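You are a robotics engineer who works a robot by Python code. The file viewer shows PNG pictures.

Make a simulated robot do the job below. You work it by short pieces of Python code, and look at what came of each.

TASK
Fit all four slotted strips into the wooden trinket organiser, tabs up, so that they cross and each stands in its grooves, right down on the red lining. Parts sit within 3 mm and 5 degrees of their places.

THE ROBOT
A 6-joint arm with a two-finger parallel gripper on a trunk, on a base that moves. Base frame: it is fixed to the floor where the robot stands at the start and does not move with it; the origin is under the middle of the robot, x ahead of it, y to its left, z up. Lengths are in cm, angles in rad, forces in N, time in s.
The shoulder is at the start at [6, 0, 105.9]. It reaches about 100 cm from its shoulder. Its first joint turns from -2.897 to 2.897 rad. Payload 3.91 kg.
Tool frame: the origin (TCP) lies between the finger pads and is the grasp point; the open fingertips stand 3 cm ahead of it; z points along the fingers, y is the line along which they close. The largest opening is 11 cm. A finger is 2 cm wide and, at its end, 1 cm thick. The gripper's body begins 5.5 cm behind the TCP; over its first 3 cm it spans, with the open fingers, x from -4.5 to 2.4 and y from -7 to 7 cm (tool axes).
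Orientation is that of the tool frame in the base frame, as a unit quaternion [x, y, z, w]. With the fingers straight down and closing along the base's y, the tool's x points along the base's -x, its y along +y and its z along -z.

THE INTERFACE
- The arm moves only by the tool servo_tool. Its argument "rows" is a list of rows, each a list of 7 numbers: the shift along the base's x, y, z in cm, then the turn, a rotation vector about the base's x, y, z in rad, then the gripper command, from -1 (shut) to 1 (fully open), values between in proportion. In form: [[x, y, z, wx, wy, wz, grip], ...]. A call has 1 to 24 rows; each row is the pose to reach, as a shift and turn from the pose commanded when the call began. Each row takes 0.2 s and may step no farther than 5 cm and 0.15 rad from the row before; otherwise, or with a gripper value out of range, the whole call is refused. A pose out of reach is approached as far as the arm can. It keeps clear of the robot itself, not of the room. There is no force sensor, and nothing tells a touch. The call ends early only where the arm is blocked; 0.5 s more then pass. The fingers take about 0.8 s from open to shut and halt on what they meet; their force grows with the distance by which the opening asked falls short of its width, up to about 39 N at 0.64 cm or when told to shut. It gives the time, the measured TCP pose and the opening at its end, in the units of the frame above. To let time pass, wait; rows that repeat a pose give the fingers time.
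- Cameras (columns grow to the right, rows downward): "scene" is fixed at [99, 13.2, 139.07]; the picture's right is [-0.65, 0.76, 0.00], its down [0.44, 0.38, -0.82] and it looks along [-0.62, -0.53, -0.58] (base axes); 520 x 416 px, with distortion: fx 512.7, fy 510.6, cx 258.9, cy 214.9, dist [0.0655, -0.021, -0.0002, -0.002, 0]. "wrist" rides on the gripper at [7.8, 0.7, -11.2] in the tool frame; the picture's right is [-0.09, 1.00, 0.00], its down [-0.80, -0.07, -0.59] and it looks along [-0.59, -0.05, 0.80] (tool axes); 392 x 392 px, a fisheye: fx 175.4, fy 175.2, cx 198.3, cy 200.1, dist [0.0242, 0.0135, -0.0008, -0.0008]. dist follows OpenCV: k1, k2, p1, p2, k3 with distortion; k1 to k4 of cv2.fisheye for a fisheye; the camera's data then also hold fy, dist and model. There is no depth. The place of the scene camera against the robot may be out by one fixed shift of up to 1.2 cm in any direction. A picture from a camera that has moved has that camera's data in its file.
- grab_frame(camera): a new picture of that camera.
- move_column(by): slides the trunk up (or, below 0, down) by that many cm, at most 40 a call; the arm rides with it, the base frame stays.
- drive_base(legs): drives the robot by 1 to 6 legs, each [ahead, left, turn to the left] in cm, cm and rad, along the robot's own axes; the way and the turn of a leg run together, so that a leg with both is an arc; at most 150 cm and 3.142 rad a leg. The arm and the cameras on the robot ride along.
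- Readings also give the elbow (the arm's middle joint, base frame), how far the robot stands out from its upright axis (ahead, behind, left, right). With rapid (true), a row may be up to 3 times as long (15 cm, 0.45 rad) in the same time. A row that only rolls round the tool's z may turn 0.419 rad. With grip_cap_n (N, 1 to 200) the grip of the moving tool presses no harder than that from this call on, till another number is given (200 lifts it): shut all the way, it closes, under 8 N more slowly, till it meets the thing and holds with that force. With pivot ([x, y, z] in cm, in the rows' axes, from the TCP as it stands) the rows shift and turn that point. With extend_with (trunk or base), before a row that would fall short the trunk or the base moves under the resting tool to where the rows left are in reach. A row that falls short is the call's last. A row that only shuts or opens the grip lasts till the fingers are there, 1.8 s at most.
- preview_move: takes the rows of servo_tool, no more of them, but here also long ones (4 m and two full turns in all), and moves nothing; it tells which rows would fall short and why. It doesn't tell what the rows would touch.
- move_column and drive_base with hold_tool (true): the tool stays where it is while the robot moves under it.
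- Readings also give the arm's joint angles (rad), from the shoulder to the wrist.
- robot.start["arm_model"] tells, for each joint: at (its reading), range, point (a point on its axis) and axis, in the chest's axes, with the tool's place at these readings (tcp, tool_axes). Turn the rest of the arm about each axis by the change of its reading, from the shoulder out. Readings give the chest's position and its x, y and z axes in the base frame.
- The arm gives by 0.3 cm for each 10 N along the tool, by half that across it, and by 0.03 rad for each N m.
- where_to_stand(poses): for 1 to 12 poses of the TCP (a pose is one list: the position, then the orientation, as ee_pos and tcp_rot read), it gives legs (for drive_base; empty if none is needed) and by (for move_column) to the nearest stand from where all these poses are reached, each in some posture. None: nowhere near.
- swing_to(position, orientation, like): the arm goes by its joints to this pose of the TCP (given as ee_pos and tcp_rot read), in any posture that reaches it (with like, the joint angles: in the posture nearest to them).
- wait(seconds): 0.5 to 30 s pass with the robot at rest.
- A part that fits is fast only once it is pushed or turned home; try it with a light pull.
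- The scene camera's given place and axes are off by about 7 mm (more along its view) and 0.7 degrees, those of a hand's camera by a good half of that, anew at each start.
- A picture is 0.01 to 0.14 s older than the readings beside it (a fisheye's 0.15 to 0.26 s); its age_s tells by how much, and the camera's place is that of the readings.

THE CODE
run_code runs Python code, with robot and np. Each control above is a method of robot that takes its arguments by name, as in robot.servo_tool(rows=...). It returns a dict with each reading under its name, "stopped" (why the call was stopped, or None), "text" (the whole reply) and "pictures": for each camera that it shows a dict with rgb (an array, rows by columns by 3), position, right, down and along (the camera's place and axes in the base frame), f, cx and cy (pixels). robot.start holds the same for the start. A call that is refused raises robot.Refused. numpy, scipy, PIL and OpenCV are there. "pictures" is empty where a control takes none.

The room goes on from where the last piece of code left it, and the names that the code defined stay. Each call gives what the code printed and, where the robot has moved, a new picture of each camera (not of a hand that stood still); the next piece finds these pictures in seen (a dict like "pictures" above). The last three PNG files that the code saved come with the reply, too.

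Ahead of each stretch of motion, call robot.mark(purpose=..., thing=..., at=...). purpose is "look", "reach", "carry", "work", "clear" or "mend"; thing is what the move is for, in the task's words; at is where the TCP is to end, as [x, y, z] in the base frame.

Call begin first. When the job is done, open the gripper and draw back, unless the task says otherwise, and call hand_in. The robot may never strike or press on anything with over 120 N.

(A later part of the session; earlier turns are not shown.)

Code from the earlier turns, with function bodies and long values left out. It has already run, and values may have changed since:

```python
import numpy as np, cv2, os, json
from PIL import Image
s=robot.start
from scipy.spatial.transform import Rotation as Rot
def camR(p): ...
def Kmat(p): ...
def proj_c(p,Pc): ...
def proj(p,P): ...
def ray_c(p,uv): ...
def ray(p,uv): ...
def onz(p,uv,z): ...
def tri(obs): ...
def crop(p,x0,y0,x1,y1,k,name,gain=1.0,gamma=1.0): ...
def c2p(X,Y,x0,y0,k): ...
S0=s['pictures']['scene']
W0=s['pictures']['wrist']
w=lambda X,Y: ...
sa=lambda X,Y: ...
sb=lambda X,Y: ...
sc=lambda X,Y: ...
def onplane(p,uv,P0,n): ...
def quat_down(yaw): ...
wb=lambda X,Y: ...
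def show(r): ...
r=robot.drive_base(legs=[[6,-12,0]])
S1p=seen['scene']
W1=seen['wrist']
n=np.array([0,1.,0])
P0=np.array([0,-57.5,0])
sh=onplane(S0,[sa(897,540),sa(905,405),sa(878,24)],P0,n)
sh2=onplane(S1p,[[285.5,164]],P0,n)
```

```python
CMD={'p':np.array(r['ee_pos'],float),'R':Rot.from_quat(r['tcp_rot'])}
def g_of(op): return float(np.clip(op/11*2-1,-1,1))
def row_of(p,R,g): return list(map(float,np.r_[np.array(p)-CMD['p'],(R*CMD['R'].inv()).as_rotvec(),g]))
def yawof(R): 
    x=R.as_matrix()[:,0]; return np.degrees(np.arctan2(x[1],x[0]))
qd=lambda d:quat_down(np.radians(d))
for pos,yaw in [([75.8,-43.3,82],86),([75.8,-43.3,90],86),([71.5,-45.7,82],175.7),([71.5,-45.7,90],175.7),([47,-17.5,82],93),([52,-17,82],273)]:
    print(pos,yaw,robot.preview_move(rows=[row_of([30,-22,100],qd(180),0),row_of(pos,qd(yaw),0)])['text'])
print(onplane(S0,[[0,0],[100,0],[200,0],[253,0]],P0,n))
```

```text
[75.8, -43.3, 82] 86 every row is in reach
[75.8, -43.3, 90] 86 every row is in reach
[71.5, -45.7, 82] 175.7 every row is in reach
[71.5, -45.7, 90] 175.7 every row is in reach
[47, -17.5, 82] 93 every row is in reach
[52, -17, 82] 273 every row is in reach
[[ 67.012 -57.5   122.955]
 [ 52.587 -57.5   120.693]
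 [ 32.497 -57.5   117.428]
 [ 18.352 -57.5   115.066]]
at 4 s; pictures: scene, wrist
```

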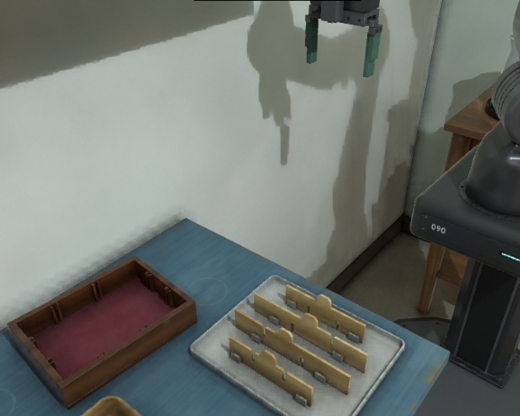

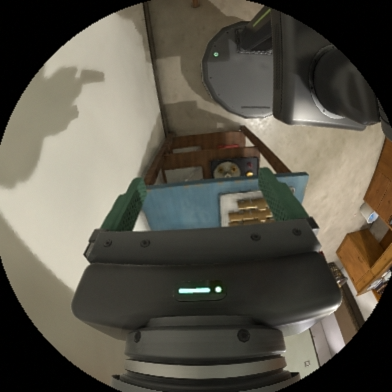

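```python
from scipy.spatial.transform import Slerp
OBS=[]
STATE={'g':1.0}
def record(r,tag):
    pw=r['pictures'].get('wrist'); ps=r['pictures'].get('scene')
    if pw is None or pw['age_s']>0.0:
        pw=robot.grab_frame(camera='wrist')['pictures']['wrist']
    ps=robot.grab_frame(camera='scene')['pictures']['scene']
    o={'tag':tag,'p':np.array(r['ee_pos'],float),'R':Rot.from_quat(r['tcp_rot']),'op':r['opening'],'w':pw,'s':ps,'cmd':(CMD['p'].copy(),CMD['R']),'q':r['joint angles'],'chest':r['chest position']}
    OBS.append(o)
    print(len(OBS)-1,tag,'t',r['t'],'p',o['p'],'yaw %.2f'%yawof(o['R']),'zaxis',o['R'].as_matrix()[:,2].round(4),'op',o['op'],'| err',o['p']-CMD['p'],(o['R']*CMD['R'].inv()).as_rotvec().round(4),'stopped',r['stopped'],'q',r['joint angles'])
    return o
def send(poses,tag,**kw):
    rows=[row_of(p,R,g) for p,R,g in poses]
    r=robot.servo_tool(rows=rows,**kw)
    if r['stopped']:
        print(r['text']); CMD['p']=np.array(r['ee_pos'],float); CMD['R']=Rot.from_quat(r['tcp_rot'])
    else:
        CMD['p']=np.array(poses[-1][0],float); CMD['R']=poses[-1][1]
    STATE['g']=poses[-1][2]; STATE['r']=r
    return record(r,tag) if tag else r
def bez(ctrl,t):
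    c=[np.array(x,float) for x in ctrl]
    while len(c)>1: c=[(1-t)*a+t*b for a,b in zip(c[:-1],c[1:])]
    return c[0]
def curve(ctrl,R1,g1=None,n=None,vmax=4.0,wmax=0.13,rspan=(0,1),gspan=(0,1),start=None):
    p0,R0,g0=start if start else (CMD['p'],CMD['R'],STATE['g'])
    g1=g0 if g1 is None else g1
    ctrl=[p0]+list(ctrl); T=np.linspace(0,1,400); Pp=np.array([bez(ctrl,t) for t in T])
    L=np.r_[0,np.cumsum(np.linalg.norm(np.diff(Pp,axis=0),axis=1))]; rv=(R1*R0.inv()).as_rotvec()
    for m in ([n] if n else range(2,25)):
        out=[]
        for i in range(1,m+1):
            x=i/m; e=0.35*x+0.65*(x*x*(3-2*x))
            t=np.interp(e*L[-1],L,T) if L[-1]>1e-6 else e
            a=np.clip((e-rspan[0])/(rspan[1]-rspan[0]),0,1); b=np.clip((e-gspan[0])/(gspan[1]-gspan[0]),0,1)
            out.append((bez(ctrl,t),Rot.from_rotvec(rv*a)*R0,g0+(g1-g0)*b))
        seq=[(p0,R0,g0)]+out
        dp=max(np.linalg.norm(b[0]-a[0]) for a,b in zip(seq,seq[1:])); dr=max((b[1]*a[1].inv()).magnitude() for a,b in zip(seq,seq[1:]))
        if dp<=vmax and dr<=wmax: break
    return out
poses=curve([[26,-23,101],[54,-20,95]],qd(135),g_of(3.2))
print(len(poses),robot.preview_move(rows=[row_of(*x) for x in poses])['text'])
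robot.mark(purpose='reach',thing='short strip with both slots on top',at=[61.5,-17.1,82.3])
o=send(poses,'A')
Image.fromarray(o['w']['rgb']).resize((1176,1176),Image.BICUBIC).save('a.png')
print({k:v for k,v in o['w'].items() if k!='rgb'})
```

```text
15 every row is in reach
0 A t 9.0 p [ 53.72 -19.91  94.9 ] yaw 134.82 zaxis [-0.007 -0.001 -1.   ] op 3.24 | err [-0.28  0.09 -0.1 ] [-0.001  0.007 -0.003] stopped None q [0.18, 0.675, 0.0, 1.597, -0.003, 0.873, 0.609]
{'position': array([ 48.88, -13.85, 106.12]), 'right': array([ 0.767,  0.641, -0.005]), 'down': array([ 0.519, -0.618,  0.59 ]), 'along': array([ 0.376, -0.456, -0.807]), 'f': 175.4, 'cx': 198.3, 'cy': 200.1, 'fy': 175.2, 'dist': array([ 0.024,  0.013, -0.001, -0.001]), 'model': 'fisheye', 'age_s': 0.21}
at 9 s; pictures: scene, wrist, a.png
```

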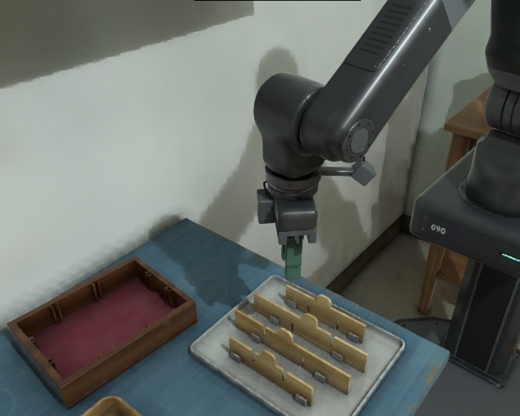

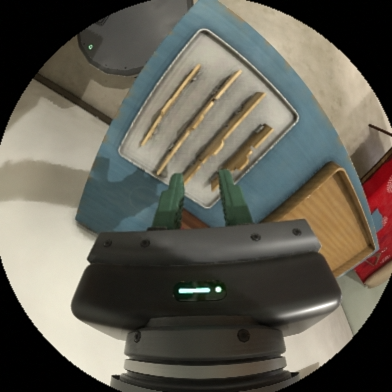

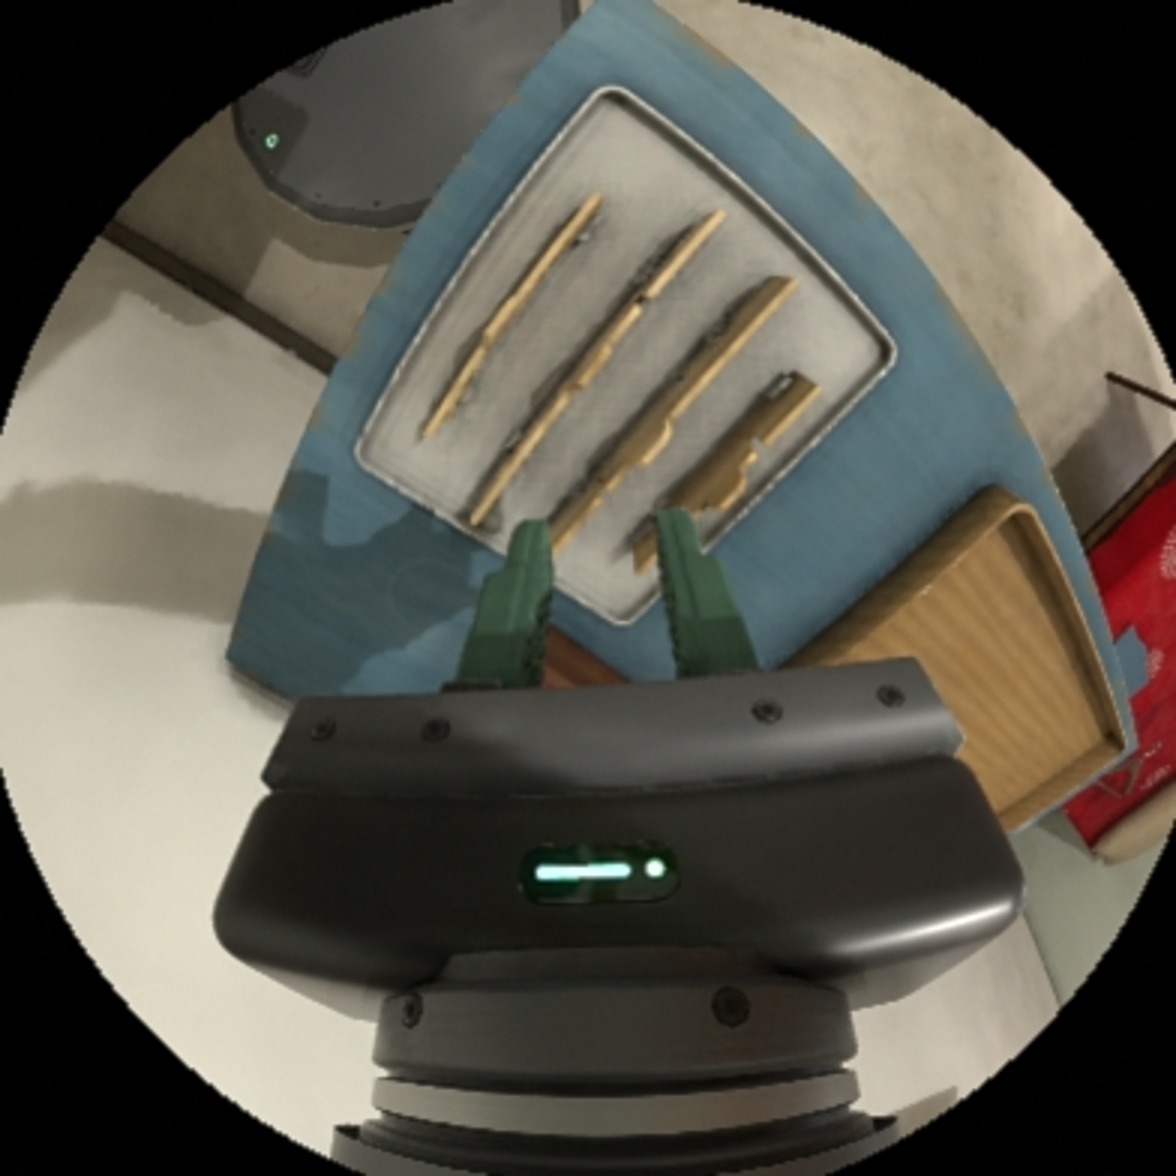

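```python
g=robot.grab_frame(camera='wrist'); print(g['text']); 
for p in (o['w'],seen['wrist'],g['pictures']['wrist']):
    print(p['position'],p['right'].tolist(),p['down'].tolist(),p['along'].tolist(),p['age_s'])
for p,pp,RR in ((W0,np.array(s['ee_pos']),Rot.from_quat(s['tcp_rot'])),(o['w'],o['p'],o['R'])):
    print(RR.inv().apply(p['position']-pp),'\n',(RR.as_matrix().T@camR(p)).T.round(4))
print(STATE['r']['text'])
print(np.abs(o['w']['rgb'].astype(float)-g['pictures']['wrist']['rgb']).mean())
```

```text
taken
[ 48.88 -13.85 106.12] [0.7675, 0.641, -0.0047] [0.5195, -0.6177, 0.5904] [0.3756, -0.4556, -0.8071] 0.21
[ 48.88 -13.85 106.12] [0.7675, 0.641, -0.0047] [0.5195, -0.6177, 0.5904] [0.3756, -0.4556, -0.8071] 0.21
[ 48.88 -13.85 106.12] [0.7675, 0.641, -0.0047] [0.5195, -0.6177, 0.5904] [0.3756, -0.4556, -0.8071] 0.21
[  7.76    0.782 -11.208] 
 [[-0.088  0.996  0.002]
 [-0.801 -0.07  -0.595]
 [-0.593 -0.054  0.804]]
[  7.755   0.771 -11.194] 
 [[-0.086  0.996 -0.002]
 [-0.802 -0.07  -0.593]
 [-0.591 -0.05   0.805]]
t: 9.0
ee_pos: [53.72, -19.91, 94.9]
tcp_rot: [0.384, 0.923, -0.002, -0.003]
opening: 3.24
joint angles: [0.18, 0.675, 0.0, 1.597, -0.003, 0.873, 0.609]
elbow: [31.26, -9.03, 142.63]
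joints allow a turn about the tool's z of: [2.269, -3.491]
trunk travel left (down, up): [-47.4, 6.6]
robot x, y, heading: [2.56, -5.27, 0.005]
stands out: [57.8, 28.0, 28.0, 28.0]
chest position: [2.62, -5.06, 105.83]
chest axes: [[1.0, 0.0, -0.0011], [0.0, 1.0, 0.0004], [0.0011, -0.0004, 1.0]]
11.419907503817853
at 9 s; pictures: none, as the robot has not moved
```

```python
ims=[o['w']['rgb'],seen['wrist']['rgb'],g['pictures']['wrist']['rgb']]+[robot.grab_frame(camera='wrist')['pictures']['wrist']['rgb'] for i in range(3)]
print([im.mean() for im in ims]); print([np.abs(ims[i].astype(float)-ims[i-1]).mean() for i in range(1,6)])
t=[cv2.resize(im[40:220,110:310],None,fx=4,fy=4,interpolation=cv2.INTER_CUBIC) for im in (ims[0],ims[-1])]
Image.fromarray(np.hstack(t)).save('a.png')
print(STATE['r']['pictures'].keys())
```

```text
[np.float64(87.34753531514647), np.float64(93.02174875052062), np.float64(75.98568087949465), np.float64(82.6070821185617), np.float64(85.53280967999444), np.float64(93.49987418436763)]
[np.float64(5.735155924614744), np.float64(17.094060200610855), np.float64(6.680825263778981), np.float64(3.0013904796612523), np.float64(8.02546031167569)]
dict_keys([])
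at 9 s; pictures: a.png
```

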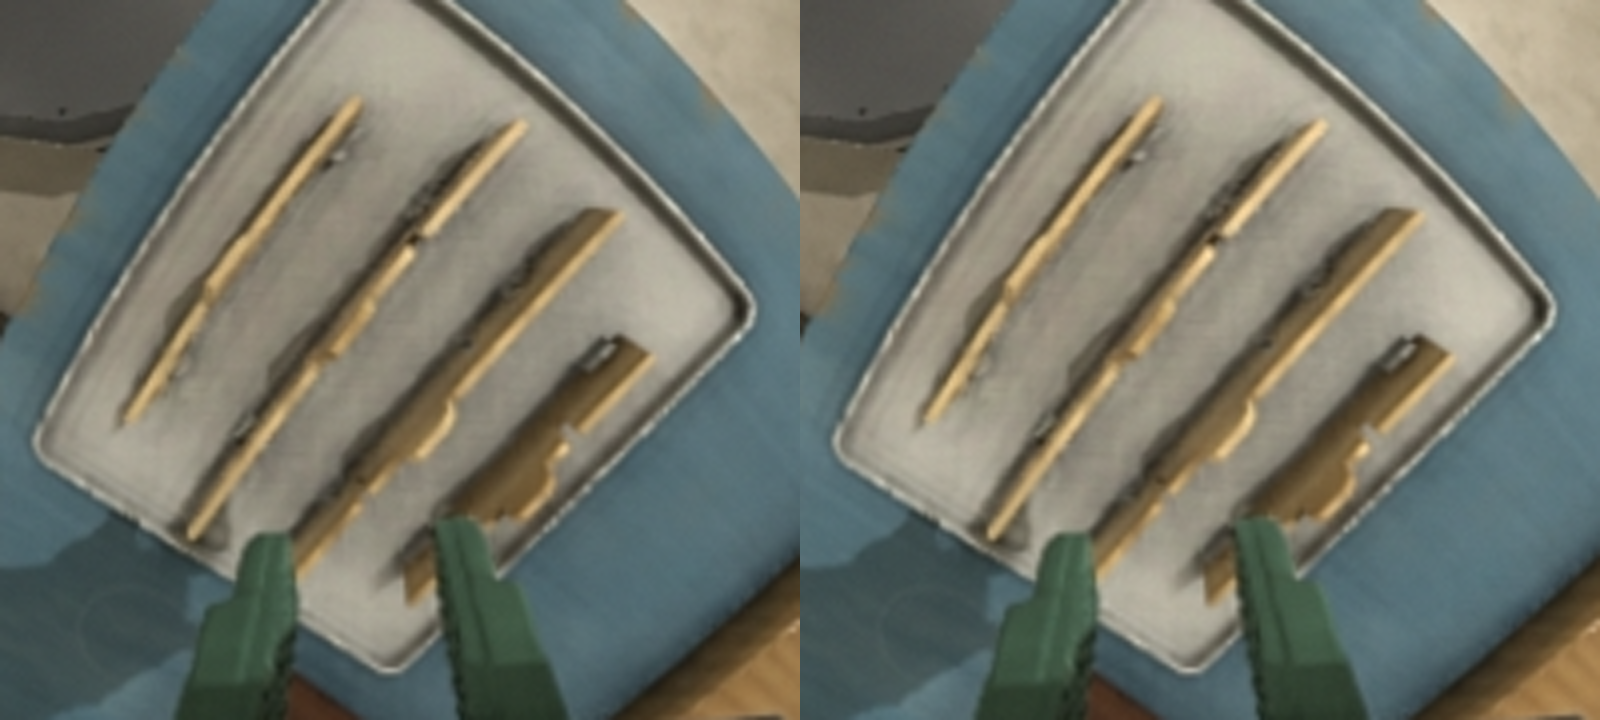

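```python
WA=o['w']
wa=lambda X,Y:c2p(X,Y,110,40,4)
ends={'S1':((640,178),(1113,421),(126,421),(357,99)),'S2':((449,228),(1125,597),(193,537),(524,121)),'S3':(None,(1022,722),None,(620,212)),'S4':((299,486),(798,795),(412,603),(650,354))}
for n,(a,b,c,d) in ends.items():
    if a: print(n,'-',tri([(S0,sb(*a)),(WA,wa(*c))]))
    print(n,'+',tri([(S0,sb(*b)),(WA,wa(*d))]))
```

```text
S1 - (array([ 46.997, -25.891,  79.114]), [array([-2.7, -2. ]), array([ 1.4, -3.2])])
S1 + (array([ 46.342, -10.791,  78.841]), [array([-2.8, -0.1]), array([ 0.4, -2.9])])
S2 - (array([ 52.205, -28.475,  79.406]), [array([-2.4, -2.3]), array([ 1.5, -2.9])])
S2 + (array([51.249, -7.481, 79.059]), [array([-2.6, -0.1]), array([ 0.5, -2.4])])
S3 + (array([56.101, -7.358, 79.259]), [array([-2.7, -0.3]), array([ 0.7, -2.3])])
S4 - (array([ 61.731, -25.096,  79.41 ]), [array([-2.2, -1.9]), array([ 1.1, -2.2])])
S4 + (array([ 61.074, -10.221,  79.253]), [array([-3. , -0.9]), array([ 0.9, -2.4])])
at 9 s; pictures: none, as the robot has not moved
```

```python
def avgframe(cam,n=6):
    ps=[robot.grab_frame(camera=cam)['pictures'][cam] for i in range(n)]
    p=dict(ps[-1]); f=np.mean([q['rgb'].astype(np.float32) for q in ps],0); p['f32']=f; p['rgb']=np.clip(f+.5,0,255).astype(np.uint8); return p
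OBS[0]['w']=avgframe('wrist'); OBS[0]['s']=avgframe('scene')
def record(r,tag):
    o={'tag':tag,'p':np.array(r['ee_pos'],float),'R':Rot.from_quat(r['tcp_rot']),'op':r['opening'],'w':avgframe('wrist'),'s':avgframe('scene'),'cmd':(CMD['p'].copy(),CMD['R']),'q':r['joint angles'],'chest':r['chest position']}
    OBS.append(o)
    print(len(OBS)-1,tag,'t',r['t'],'p',o['p'],'yaw %.2f'%yawof(o['R']),'zaxis',o['R'].as_matrix()[:,2].round(4),'op',o['op'],'| err',o['p']-CMD['p'],(o['R']*CMD['R'].inv()).as_rotvec().round(4),'stopped',r['stopped'],'q',r['joint angles'],'chest',r['chest position'])
    return o
def curve(ctrl,R1,g1=None,n=None,vmax=4.0,wmax=0.13,rspan=(0,1),gspan=(0,1),start=None,nmin=3):
    p0,R0,g0=start if start else (CMD['p'],CMD['R'],STATE['g'])
    g1=g0 if g1 is None else g1
    ctrl=[p0]+list(ctrl); T=np.linspace(0,1,400); Pp=np.array([bez(ctrl,t) for t in T])
    L=np.r_[0,np.cumsum(np.linalg.norm(np.diff(Pp,axis=0),axis=1))]; rv=(R1*R0.inv()).as_rotvec()
    for m in ([n] if n else range(nmin,25)):
        out=[]
        for i in range(1,m+1):
            x=i/m; e=x*x*(3-2*x)
            t=np.interp(e*L[-1],L,T) if L[-1]>1e-6 else e
            a=np.clip((e-rspan[0])/(rspan[1]-rspan[0]),0,1); b=np.clip((e-gspan[0])/(gspan[1]-gspan[0]),0,1)
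            out.append((bez(ctrl,t),Rot.from_rotvec(rv*a)*R0,g0+(g1-g0)*b))
        seq=[(p0,R0,g0)]+out
        dp=max(np.linalg.norm(b[0]-a[0]) for a,b in zip(seq,seq[1:])); dr=max((b[1]*a[1].inv()).magnitude() for a,b in zip(seq,seq[1:]))
        if dp<=vmax and dr<=wmax: break
    return out
poses=curve([[60.5,-18,93],[61.4,-17.6,88]],qd(93))
print(len(poses))
o=send(poses,'B')
crop(o['w'],70,20,330,240,6,'a.png');
```

```text
9
1 B t 11.2 p [ 61.16 -17.68  88.07] yaw 92.92 zaxis [-0.003  0.006 -1.   ] op 3.24 | err [-0.24 -0.08  0.07] [ 0.006  0.003 -0.002] stopped None q [0.113, 0.895, 0.0, 1.414, 0.007, 0.833, 1.401] chest [2.67, -5.06, 105.83]
at 11 s; pictures: scene, wrist, a.png
```

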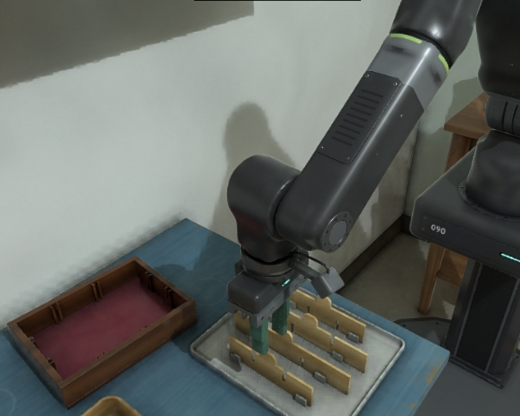

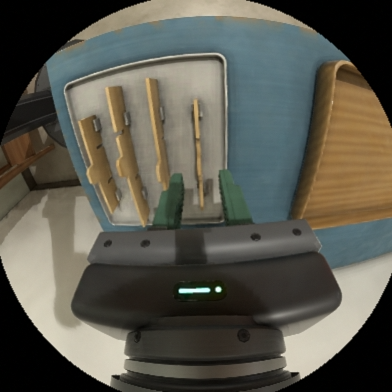

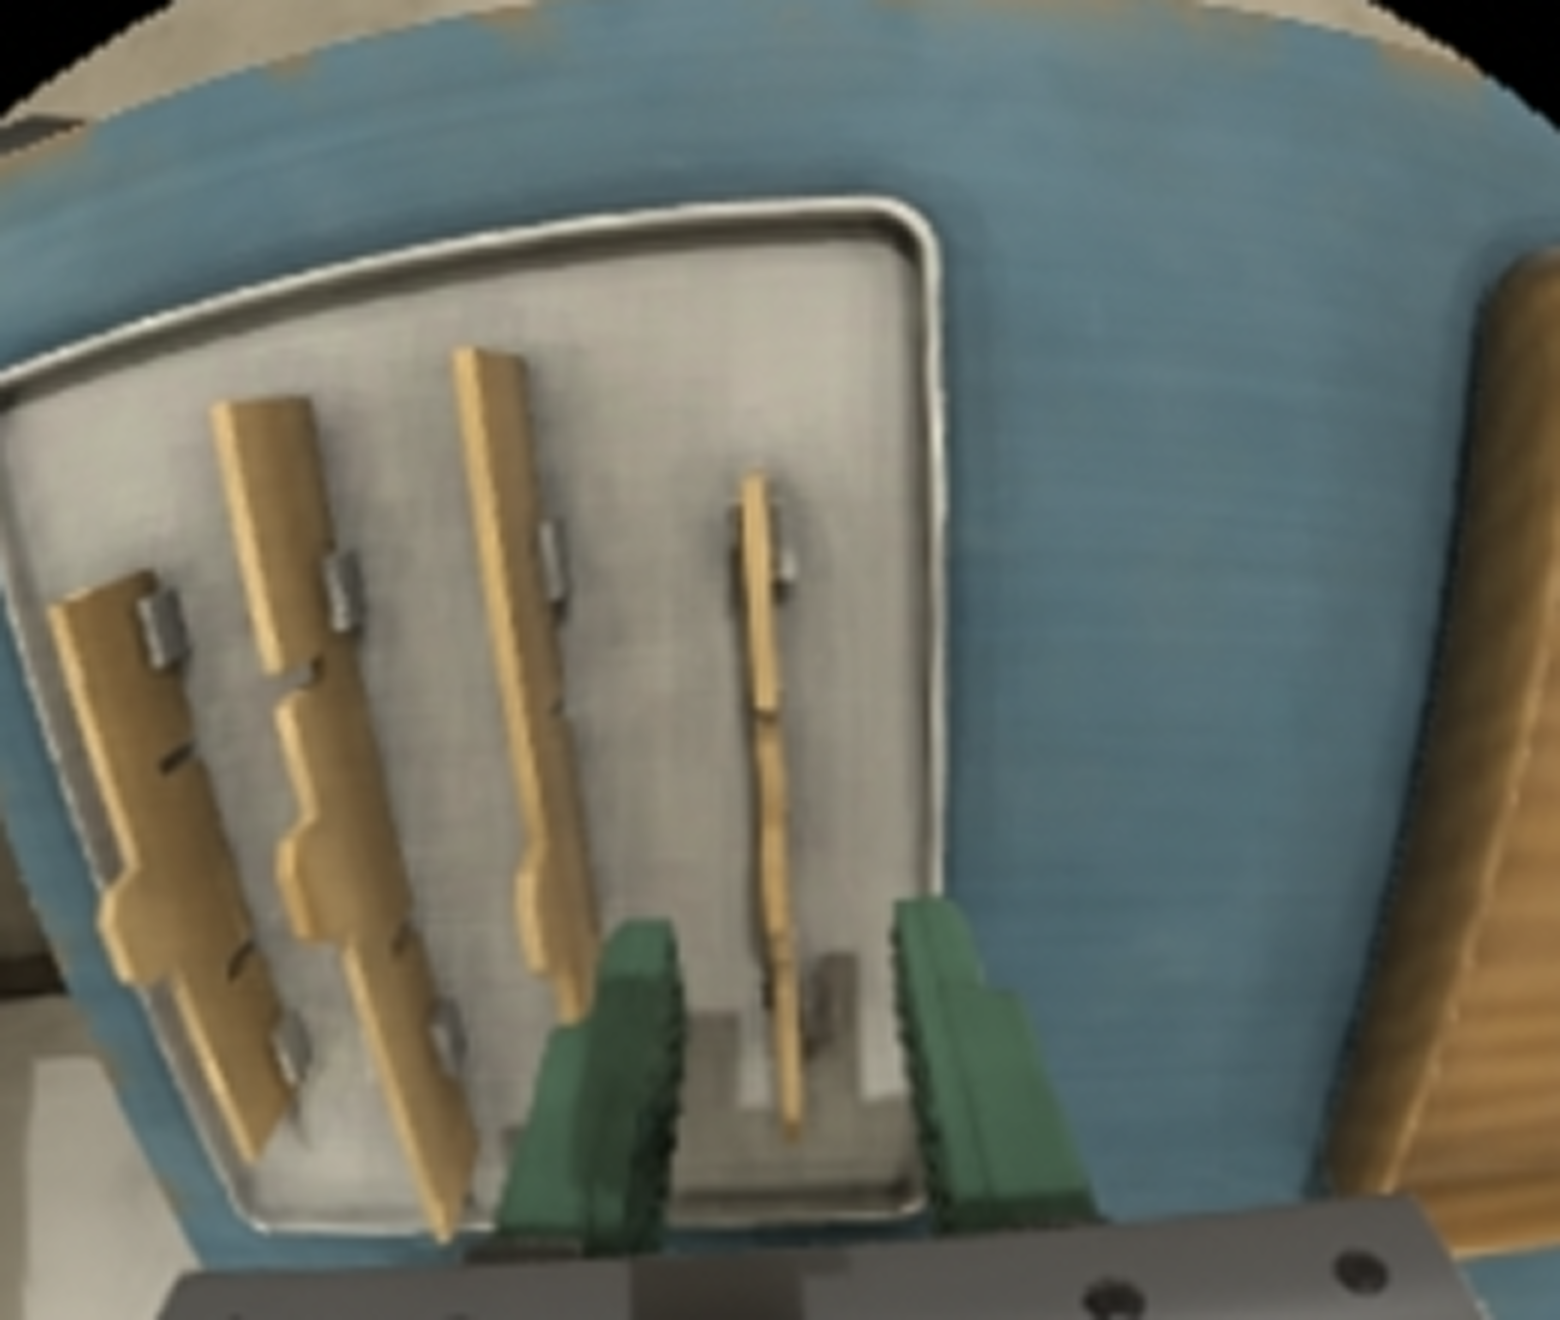

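```python
a=crop(OBS[1]['w'],145,160,260,235,13,'a.png',gain=1.6)
m=np.clip((W0['rgb'].astype(float)+W1['rgb'])/2,0,255).astype(np.uint8)
b1=crop({'rgb':m},95,165,160,235,12,'b.png',gain=1.8); b2=crop({'rgb':m},250,160,315,230,12,'b.png',gain=1.8)
Image.fromarray(np.hstack([b1,b2])).save('b.png')
c1=crop(S0,325,0,425,90,8,'c.png',gain=1.5); c2=crop(OBS[1]['s'],225,280,325,370,8,'c.png',gain=1.5)
Image.fromarray(np.hstack([c1,c2])).save('c.png')
```

```text
at 11 s; pictures: a.png, b.png, c.png
```

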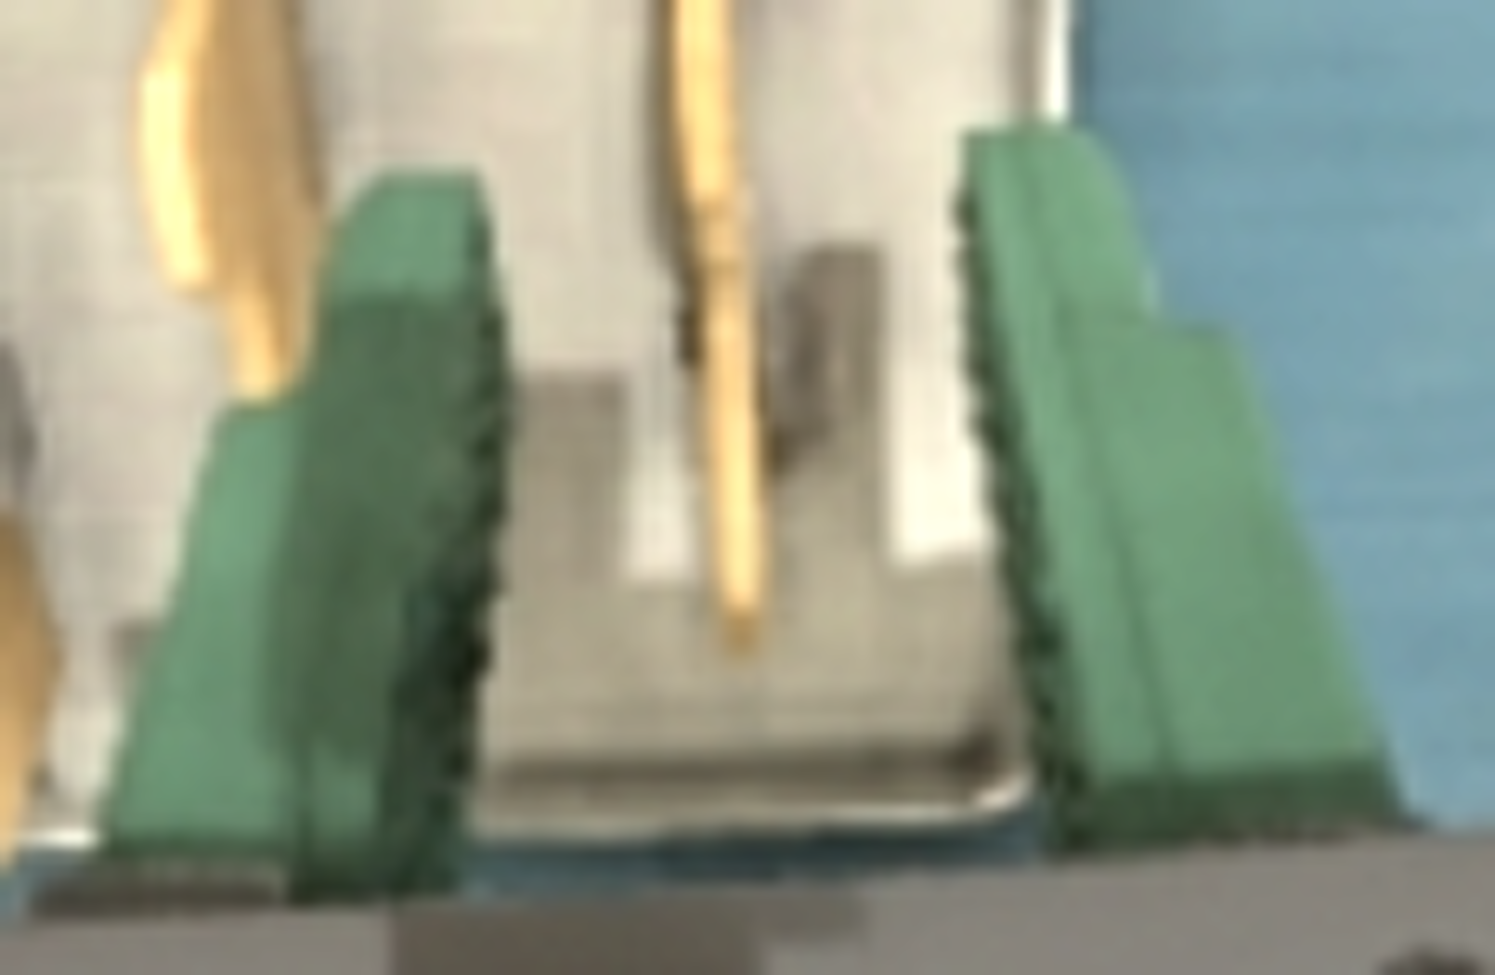

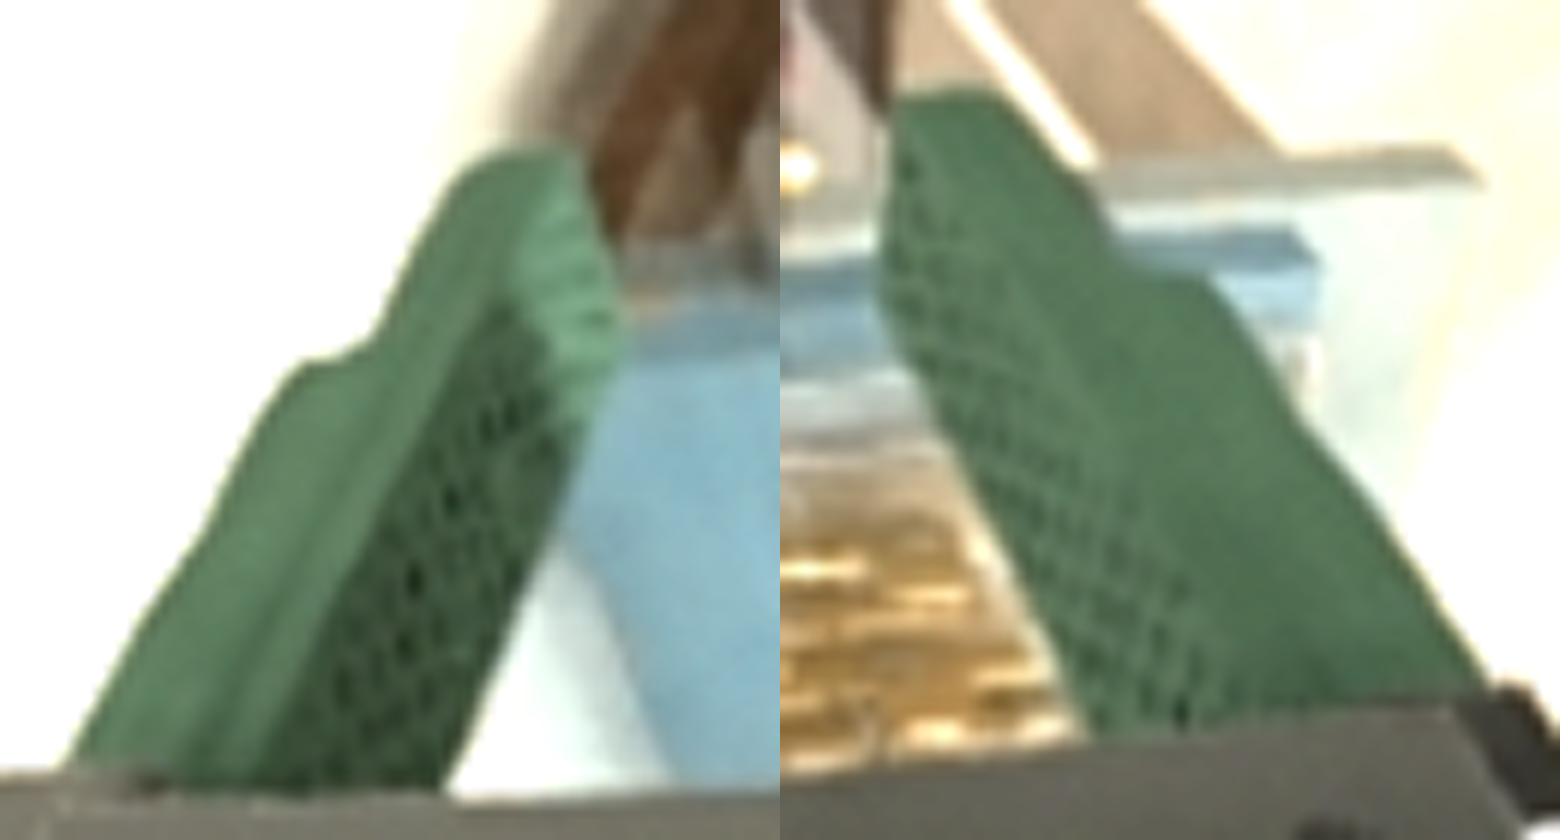

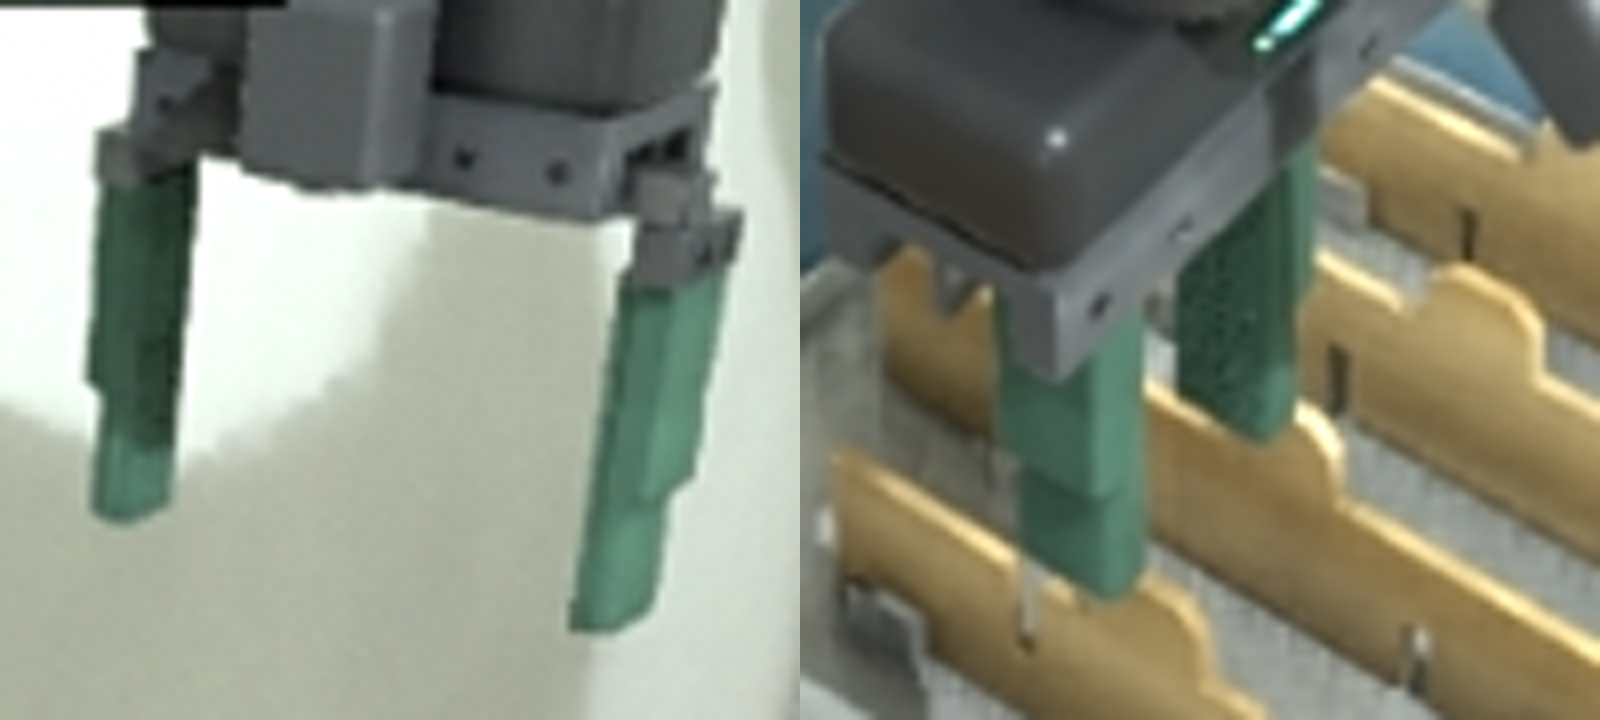

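```python
src=r'''
from scipy.ndimage import map_coordinates, gaussian_filter
TC_t=np.array([7.76,0.775,-11.2])
_R=np.array([[-0.087,0.996,0.0],[-0.8015,-0.070,-0.594],[-0.592,-0.052,0.8045]]).T
u_,_,v_=np.linalg.svd(_R); TC_R=u_@v_
PR={}  # name:(prior,sigma)
PV={}
def par(n,v,sg,init=None):
    PR[n]=(v,sg); PV[n]=v if init is None else init
def Rv(v): return Rot.from_rotvec(v).as_matrix()
def Rz(a): return np.array([[np.cos(a),-np.sin(a),0],[np.sin(a),np.cos(a),0],[0,0,1]])
def vec(P,n,ks='xyz'): return np.array([P[n+k] for k in ks])
def tool_of(P,i):
    w=OBS[i]['w']; R=camR(w)@TC_R.T; p=w['position']-R@TC_t
    if 'n%dtx'%i in P: p=p+vec(P,'n%dt'%i); R=Rv(vec(P,'n%dr'%i))@R
    return p,R
def cam_of(P,i,c):
    if c=='s': return S0['position']+vec(P,'st'),camR(S0)@Rv(vec(P,'sr'))
    p,R=tool_of(P,i); return p+R@(TC_t+vec(P,'wt')),R@TC_R@Rv(vec(P,'wr'))
def cam_dict(i,c,P=None):
    P=P or PV; p,R=cam_of(P,i,c); d=dict(OBS[i][c]); d.update(position=p,right=R[:,0],down=R[:,1],along=R[:,2]); return d
SLOT={'S1':[(-2.75,0),(2.75,0)],'S2':[(-2.6,0),(4.6,1)],'S3':[(-4.6,1),(2.6,0)],'S4':[(-2.75,1),(2.75,1)]}
TAB={'S1':0,'S2':0.55,'S3':-0.55,'S4':0}
def frame(P,name,i):
    if name=='F': return tool_of(P,i)
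    if name=='B':
        k=OBS[i].get('box','B'); return np.array([P[k+'x'],P[k+'y'],P['Bz']]),Rz(P[k+'a'])
    st=OBS[i].get('where',{}).get(name,'tray')
    if st=='tray': return np.array([P[name+'x'],P[name+'y'],P['Sz']]),Rz(P[name+'a'])@Rv([P[name+'r'],0,0])
    if st.startswith('h'):
        p,R=tool_of(P,i); k=name+st
        return p+R@vec(P,k+'t'),R@Rv(vec(P,k+'r'))@HOLD[name]
    p,R=frame(P,'B',i); k=name+'b'
    return p+R@vec(P,k+'t'),R@Rv(vec(P,k+'r'))@Rz(PLACE[name])
HOLD={}; PLACE={}
def seg(a,b,n,m=0.0):
    a=np.array(a,float); b=np.array(b,float); t=m+(1-2*m)*(np.arange(n)+.5)/n
    return a+t[:,None]*(b-a),np.tile((b-a)/np.linalg.norm(b-a),(n,1))
def cat(L): return np.vstack([x[0] for x in L]),np.vstack([x[1] for x in L])
def geom(P,name,i):
    L=[]
    if name=='F':
        h=OBS[i]['op']/2+P['fo']; w=P['fw']; zt=P['fz']
        for sg in (1,-1):
            L+=[seg([-w,sg*h,-5],[-w,sg*h,zt-.4],10),seg([w,sg*h,-5],[w,sg*h,zt-.4],10),seg([w,sg*(h+.15),zt],[w,sg*(h+.65),zt],3),seg([-w,sg*(h+.15),zt],[-w,sg*(h+.65),zt],3),seg([-w+.3,sg*h,zt],[w-.3,sg*h,zt],3)]
            for x in (w,-w): L+=[seg([x,sg*(h+P['ft1']),1.0],[x,sg*(h+P['ft1']),zt-.6],3),seg([x,sg*(h+P['ft2']),-4],[x,sg*(h+P['ft2']),-.3],8)]
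        return cat(L)
    if name=='B':
        a,b,h,w=P['Ba'+'h'],P['Bbh'],P['Bh'],P['Bw']
        for aa,bb,z in ((a,b,h),(a-w,b-w,h),(a,b,0),(a-w,b-w,P['Bf'])):
            for sg in (1,-1): L+=[seg([-aa,sg*bb,z],[aa,sg*bb,z],40,.02),seg([sg*aa,-bb,z],[sg*aa,bb,z],30,.03)]
        for sx in (1,-1):
            for sy in (1,-1): L.append(seg([sx*a,sy*b,0],[sx*a,sy*b,h],6,.1))
        return cat(L)
    l=P['Ll' if name in('S2','S3') else 'Ls']/2; H=P['H']; t=P['T']/2; c=np.sign(TAB[name])*P['tabc']
    for sg in (1,-1):
        L+=[seg([-l,sg*t,H],[l,sg*t,H],40,.015),seg([-l,sg*t,0],[l,sg*t,0],40,.03),seg([l,sg*t,0],[l,sg*t,H],7,.1),seg([-l,sg*t,0],[-l,sg*t,H],7,.1),seg([c-.5,sg*t,H+P['tabh']],[c+.5,sg*t,H+P['tabh']],3)]
        L+=[seg([sg*l,-t,H],[sg*l,t,H],1),seg([sg*l,-t,0],[sg*l,t,0],1)]
    return cat(L)
def boxes(P,name,i):
    if name=='F':
        h=OBS[i]['op']/2+P['fo']; w=P['fw']; o=[]
        for sg in (1,-1):
            for t,z in ((P['ft1'],P['fz']),(P['ft2'],0.2)):
                y=sorted([sg*h,sg*(h+t)]); o.append(([-w,y[0],-5.5],[w,y[1],z],1))
        return o+[([-4.8,-7.5,-9],[2.5,7.5,-5.2],0),([-5.5,-8,-32],[4.,8,-9],0)]+([([3,-2.5,-17],[11.5,3.5,-9],0)] if CUR[0]=='s' else [])
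    if name=='B':
        a,b,h,w=P['Bah'],P['Bbh'],P['Bh'],P['Bw']; o=[([-a,-b,0],[a,b,P['Bf']],2),([-a,-b,0],[-a+w,b,h],1),([a-w,-b,0],[a,b,h],1),([-a,-b,0],[a,-b+w,h],1),([-a,b-w,0],[a,b,h],1)]
        for u in (P['g1'],P['g2']):
            o+=[([u-.75,-b+w,0],[u+.75,-b+w+.6,h+.02],0),([u-.75,b-w-.6,0],[u+.75,b-w,h+.02],0)]
        for v in (P['gv'],-P['gv']):
            o+=[([-a+w,v-.75,0],[-a+w+.6,v+.75,h+.02],0),([a-w-.6,v-.75,0],[a-w,v+.75,h+.02],0)]
        return o
    l=P['Ll' if name in('S2','S3') else 'Ls']/2; H=P['H']; t=P['T']/2; c=np.sign(TAB[name])*P['tabc']
    o=[([-l,-t,0],[l,t,H],1),([c-.6,-t,H],[c+.6,t,H+P['tabh']],1),([c-1.6,-t-.01,H-.1],[c-.6,t+.01,H+P['tabh']],0),([c+.6,-t-.01,H-.1],[c+1.6,t+.01,H+P['tabh']],0)]
    for s_,top in SLOT[name]: o.append(([s_-.55,-t-.02,H-1 if top else -.03],[s_+.55,t+.02,H+.03 if top else 1],0))
    if OBS[i].get('where',{}).get(name,'tray')=='tray':
        for s_ in (-5.9,5.9): o.append(([s_-1.1,-.7,-.05],[s_+1.1,.7,1.3],0))
    return o
CUR=['w']; NAMES=['F','B','S1','S2','S3','S4']
def cast(P,i,c,uv):
    CUR[0]=c; cp,cR=cam_of(P,i,c); d=ray_c(OBS[i][c],uv)@cR.T
    best=np.full(len(d),1e9); lab=np.full(len(d),-1); kind=np.full(len(d),-1)
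    for j,nm in enumerate(NAMES):
        p,R=frame(P,nm,i); o=(cp-p)@R; dl=d@R; dl[np.abs(dl)<1e-9]=1e-9
        for lo,hi,k in boxes(P,nm,i):
            t1=(np.array(lo)-o)/dl; t2=(np.array(hi)-o)/dl
            tn=np.minimum(t1,t2).max(1); tf=np.maximum(t1,t2).min(1); h=(tn<=tf)&(tn>0)&(tn<best)
            best[h]=tn[h]; lab[h]=j; kind[h]=k
    return best,lab,kind
def pw(P,i,c,X):
    cp,cR=cam_of(P,i,c); return proj_c(OBS[i][c],(np.atleast_2d(X)-cp)@cR)
def model_uv(P,i,c,nm,idx=None):
    X,T=geom(P,nm,i); p,R=frame(P,nm,i)
    if idx is not None: X=X[idx]; T=T[idx]
    return X@R.T+p,T@R.T
def feat(i,c,nm):
    f=OBS[i][c]['rgb'].astype(np.float32) if 'f32' not in OBS[i][c] else OBS[i][c]['f32']
    return f
def measure(P,i,c,nm,rng=2.5):
    X,T=model_uv(P,i,c,nm); uv=pw(P,i,c,X); t=pw(P,i,c,X+.01*T)-uv; t/=np.linalg.norm(t,axis=1)[:,None]+1e-12; n=np.c_[-t[:,1],t[:,0]]
    j=NAMES.index(nm); im=feat(i,c,nm); Hh,Ww=im.shape[:2]
    ok=(uv[:,0]>5)&(uv[:,0]<Ww-6)&(uv[:,1]>5)&(uv[:,1]<Hh-6)
    if c=='w': ok&=np.hypot(uv[:,0]-198,uv[:,1]-200)<188
    uv=np.where(ok[:,None],uv,100.)
    da,la,ka=cast(P,i,c,uv+.05*n); db,lb,kb=cast(P,i,c,uv-.05*n)
    dist=np.linalg.norm(X-cam_of(P,i,c)[0],axis=1)
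    ina=(la==j)&(ka==1)&(da<dist+1.0); inb=(lb==j)&(kb==1)&(db<dist+1.0)
    sil=ina^inb; n=np.where(ina[:,None],-n,n)
    def bg(l,k):
        if nm=='F': return l!=0
        if nm=='B': return (l==-1)|((l==1)&(k==2))
        return (l==-1)|((l==1)&(k==2))
    ok&=sil
    for dd in (.05,1.2,2.4):
        _,l,k=cast(P,i,c,uv+dd*n); ok&=bg(l,k)
    _,lo,ko=cast(P,i,c,uv+1.2*n)
    _,l,k=cast(P,i,c,uv-1.2*n); ok&=(l==j)&(k==1)
    idx=np.where(ok)[0]; out=[]; ss=np.arange(-rng-1,rng+1.01,.1)
    for q in idx:
        pts=uv[q]+ss[:,None]*n[q]; pr=0
        for o_ in (-.7,0,.7):
            pp=pts+o_*t[q]; pr=pr+np.stack([map_coordinates(im[...,ch],[pp[:,1],pp[:,0]],order=1) for ch in range(3)],1)/3
        if nm=='F':
            ci=pr[np.argmin(abs(ss+1.5))]; co=pr[np.argmin(abs(ss-1.8))]; dv=ci-co
            if np.linalg.norm(dv)<25: continue
            f=pr@dv/np.linalg.norm(dv)
        elif lo[q]==1: f=pr[:,1]-pr[:,2]
        else: f=pr[:,0]-pr[:,2]
        g=-np.gradient(gaussian_filter(f,4,mode='nearest'),.1); g2=g.copy(); g2[abs(ss)>rng]=-1e9; k=np.argmax(g2)
        if abs(ss[k])>=rng-.05 or g[k]<(3 if lo[q]==1 else 5): continue
        a=b=k
        while a>0 and g[a-1]>.6*g[k]: a-=1
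        while b<len(g)-1 and g[b+1]>.6*g[k]: b+=1
        ww=g[a:b+1]-.6*g[k]; out.append((q,uv[q]+n[q]*(ww@ss[a:b+1])/ww.sum(),n[q]))
    if not out: return None
    return dict(i=i,c=c,nm=nm,idx=np.array([x[0] for x in out]),uv=np.array([x[1] for x in out]),n=np.array([x[2] for x in out]))
PTS=[]  # (i,c,fn,uv,sigma)
def res_m(P,m):
    X,_=model_uv(P,m['i'],m['c'],m['nm'],m['idx']); return ((pw(P,m['i'],m['c'],X)-m['uv'])*m['n']).sum(1)-P.get('bias'+m['c']+m['nm'][0],0)
class Rec(dict):
    def __init__(s,d): dict.__init__(s,d); s.used=set()
    def __getitem__(s,k): s.used.add(k); return dict.__getitem__(s,k)
    def get(s,k,d=None):
        s.used.add(k); return dict.get(s,k,d)
def solve(M,free=None,iters=4,sig=0.6,pts=True):
    free=list(free or PR); ix={k:j for j,k in enumerate(free)}
    blocks=[(lambda P,m=m:res_m(P,m)/sig) for m in M]
    if pts: blocks+=[(lambda P,q=q:(pw(P,q[0],q[1],q[2](P,q[0]))[0]-q[3])/q[4]) for q in PTS]
    for it in range(iters):
        A=np.diag([1/PR[k][1]**2 for k in free]); b=np.array([-(PV[k]-PR[k][0])/PR[k][1]**2 for k in free])
        for bi,f in enumerate(blocks):
            Pr=Rec(PV); r0=f(Pr); ks=[k for k in Pr.used if k in ix]
            if not ks: continue
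            J=np.zeros((len(r0),len(ks)))
            for jj,k in enumerate(ks):
                P=dict(PV); P[k]+=1e-5; J[:,jj]=(f(P)-r0)/1e-5
            w=1/(1+(r0/(0.8 if bi<len(M) else 2.5))**2); id_=[ix[k] for k in ks]
            A[np.ix_(id_,id_)]+=J.T@(J*w[:,None]); b[id_]-=J.T@(w*r0)
        d=np.linalg.solve(A,b)
        for k,x in zip(free,d): PV[k]+=x
    global SD; SD=dict(zip(free,np.sqrt(np.diag(np.linalg.inv(A)))))
def report(ks): print('  '.join('%s=%.4g(%.2g)'%(k,PV[k],SD.get(k,0)) for k in ks))
def add_noise(i):
    for k in 'xyz': par('n%dt'%i+k,0,.04); par('n%dr'%i+k,0,.0012)
def overlay(i,c,box,k,name,M=None,gain=1.0,gamma=1.0,names=None):
    out=crop(OBS[i][c],*box,k,name,gain,gamma).copy(); f=lambda u:tuple(np.round(((u-box[:2])+.5)*k-.5).astype(int))
    for nm in names or NAMES:
        X,_=model_uv(PV,i,c,nm); uv=pw(PV,i,c,X); d,l,kk=cast(PV,i,c,uv); dist=np.linalg.norm(X-cam_of(PV,i,c)[0],axis=1)
        for u in uv[d>dist-.3]:
            if np.all(np.abs(u)<2000): cv2.circle(out,f(u),2,(0,255,255),-1)
    for m in M or []:
        if m['i']==i and m['c']==c:
            for u in m['uv']: cv2.circle(out,f(u),2,(255,0,0),-1)
    Image.fromarray(out).save(name); return out
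'''
open('fitlib.py','w').write(src); exec(src)
OBS.append({'tag':'start','p':np.array(s['ee_pos']),'R':Rot.from_quat(s['tcp_rot']),'op':11.01,'w':W0,'s':S0})
OBS.append({'tag':'drive','op':11.01,'w':W1,'s':S1p})
for k in 'xyz': par('wt'+k,0,.3); par('wr'+k,0,.005); par('st'+k,0,.9); par('sr'+k,0,.008)
for i in range(4): add_noise(i)
for n_,(x,y) in {'S1':(46.8,-18.1),'S2':(51.7,-17.9),'S3':(56.6,-17.7),'S4':(61.4,-17.6)}.items():
    par(n_+'x',x,2); par(n_+'y',y,2); par(n_+'a',np.radians(93),.05); par(n_+'r',0,.01)
par('Sz',75.4,2); par('H',3.9,.5); par('T',.4,.1); par('Ls',14.8,1); par('Ll',20.8,1); par('tabh',1.85,.3); par('tabc',.55,.1)
par('fo',0,.05); par('fw',1,.04); par('fz',3,.05); par('ft1',1,.1); par('ft2',1.6,.3)
par('Bx',71,2); par('By',-43.4,2); par('Ba',np.radians(-4.3),.05); par('Bz',74.8,2); par('Bah',11.45,.5); par('Bbh',8.35,.5); par('Bh',4.6,.5); par('Bw',.9,.2); par('Bf',.7,.4)
par('g1',-2.55,.2); par('g2',4.65,.2); par('gv',2.75,.2)
for k in ('wS','sS','wF','sF','wB','sB'): par('bias'+k,0,.15)
# hand-picked points to start from
def spt(nm,sg,top=1): 
    def f(P,i):
        p,R=frame(P,nm,i); return p+R@np.array([sg*P['Ll' if nm in('S2','S3') else 'Ls']/2,0,P['H']*top])
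    return f
def fpt(x,sg,dy,z):
    def f(P,i):
        p,R=tool_of(P,i); return p+R@np.array([x,sg*(OBS[i]['op']/2+dy),z])
    return f
def bpt(sx,sy,top=1):
    def f(P,i):
        p,R=frame(P,'B',i); return p+R@np.array([sx*P['Bah'],sy*P['Bbh'],P['Bh']*top])
    return f
wb6=lambda X,Y:c2p(X,Y,70,20,6)
ends['S3']=((335,327),(1022,722),None,(620,212))
eB={'S1':((250,1160),(56,606)),'S2':((442,1243),(220,403)),'S3':(None,(465,350)),'S4':((792,1136),(754,474))}
for n_,(a,b,c,d) in ends.items():
    PTS+=[(2,'s',spt(n_,-1),np.array(sb(*a)),.7),(2,'s',spt(n_,1),np.array(sb(*b)),.7),(0,'w',spt(n_,1),np.array(wa(*d)),.7),(1,'w',spt(n_,1),np.array(wb6(*eB[n_][1])),.7)]
    if c: PTS+=[(0,'w',spt(n_,-1),np.array(wa(*c)),.7),(1,'w',spt(n_,-1),np.array(wb6(*eB[n_][0])),.7)]
PTS+=[(1,'w',fpt(1,-1,0,3),np.array(c2p(480,172,145,160,13)),.7),(1,'w',fpt(1,1,0,3),np.array(c2p(963,130,145,160,13)),.7),(2,'w',fpt(1,-1,0,3),np.array(c2p(578,146,95,165,12)),.7),(2,'w',fpt(1,1,0,3),np.array(c2p(895-780,92,250,160,12)),.7)]
PTS+=[(2,'s',fpt(-1,1,0,3),np.array(c2p(570,632,325,0,8)),1),(1,'s',fpt(1,-1,0,3),np.array(c2p(1272-800,443,225,280,8)),1)]
for (sx,sy,tp),q in {(1,-1,1):(44,503),(-1,-1,1):(815,93),(-1,1,1):(1172,370),(1,1,1):(370,890),(1,1,0):(408,1018),(-1,1,0):(1184,488)}.items(): PTS.append((2,'s',bpt(sx,sy,tp),np.array(sc(*q)),.7))
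solve([],iters=10)
KEY=[k for k in PR if not k.startswith('n')]
report(KEY)
print([np.round(pw(PV,q[0],q[1],q[2](PV,q[0]))[0]-q[3],1).tolist() for q in PTS])
```

```text
wtx=0.3778(0.084)  wrx=0.005469(0.0041)  stx=0.2142(0.32)  srx=0.00814(0.0047)  wty=-0.3654(0.075)  wry=0.00391(0.0037)  sty=0.01081(0.41)  sry=-0.001281(0.0051)  wtz=-0.08729(0.1)  wrz=-0.002088(0.0036)  stz=0.361(0.44)  srz=0.00294(0.0034)  S1x=46.3(0.11)  S1y=-18.46(0.091)  S1a=1.605(0.0077)  S1r=-5.025e-05(0.01)  S2x=51.24(0.092)  S2y=-18.22(0.089)  S2a=1.61(0.0057)  S2r=-4.6e-05(0.01)  S3x=56.14(0.11)  S3y=-18.08(0.096)  S3a=1.614(0.0079)  S3r=-4.634e-05(0.01)  S4x=60.96(0.084)  S4y=-17.86(0.084)  S4a=1.606(0.0069)  S4r=-4.349e-05(0.01)  Sz=75.63(0.51)  H=3.915(0.49)  T=0.4(0.1)  Ls=15.03(0.1)  Ll=21.09(0.14)  tabh=1.85(0.3)  tabc=0.55(0.1)  fo=0(0.05)  fw=1(0.04)  fz=3(0.05)  ft1=1(0.1)  ft2=1.6(0.3)  Bx=70.86(0.56)  By=-43.65(1.1)  Ba=-0.07334(0.0055)  Bz=75.53(1.2)  Bah=11.54(0.22)  Bbh=8.439(0.18)  Bh=4.612(0.17)  Bw=0.9(0.2)  Bf=0.7(0.4)  g1=-2.55(0.2)  g2=4.65(0.2)  gv=2.75(0.2)  biaswS=0(0.15)  biassS=0(0.15)  biaswF=0(0.15)  biassF=0(0.15)  biaswB=0(0.15)  biassB=0(0.15)
[[0.2, -0.4], [-0.6, 0.1], [0.4, -0.5], [-0.3, 0.4], [0.4, -0.9], [0.5, 0.7], [0.2, -0.3], [-0.2, 0.2], [0.1, 0.1], [-0.2, 0.2], [-0.3, -0.6], [1.3, -0.4], [-0.2, -0.2], [-0.1, 0.8], [0.1, 0.4], [-0.8, -0.1], [0.7, -0.1], [-0.0, 0.6], [0.6, 0.3], [-0.8, 0.4], [-0.6, 0.1], [1.0, 0.1], [0.9, -0.5], [-0.7, 0.1], [-0.6, -0.6], [0.0, 0.3], [-0.6, -0.3], [0.7, -3.2], [-0.1, -0.0], [0.1, 0.1], [-0.0, -0.1], [-0.3, 0.2], [0.4, -0.2], [-0.0, 0.1]]
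at 11 s; pictures: none, as the robot has not moved
```

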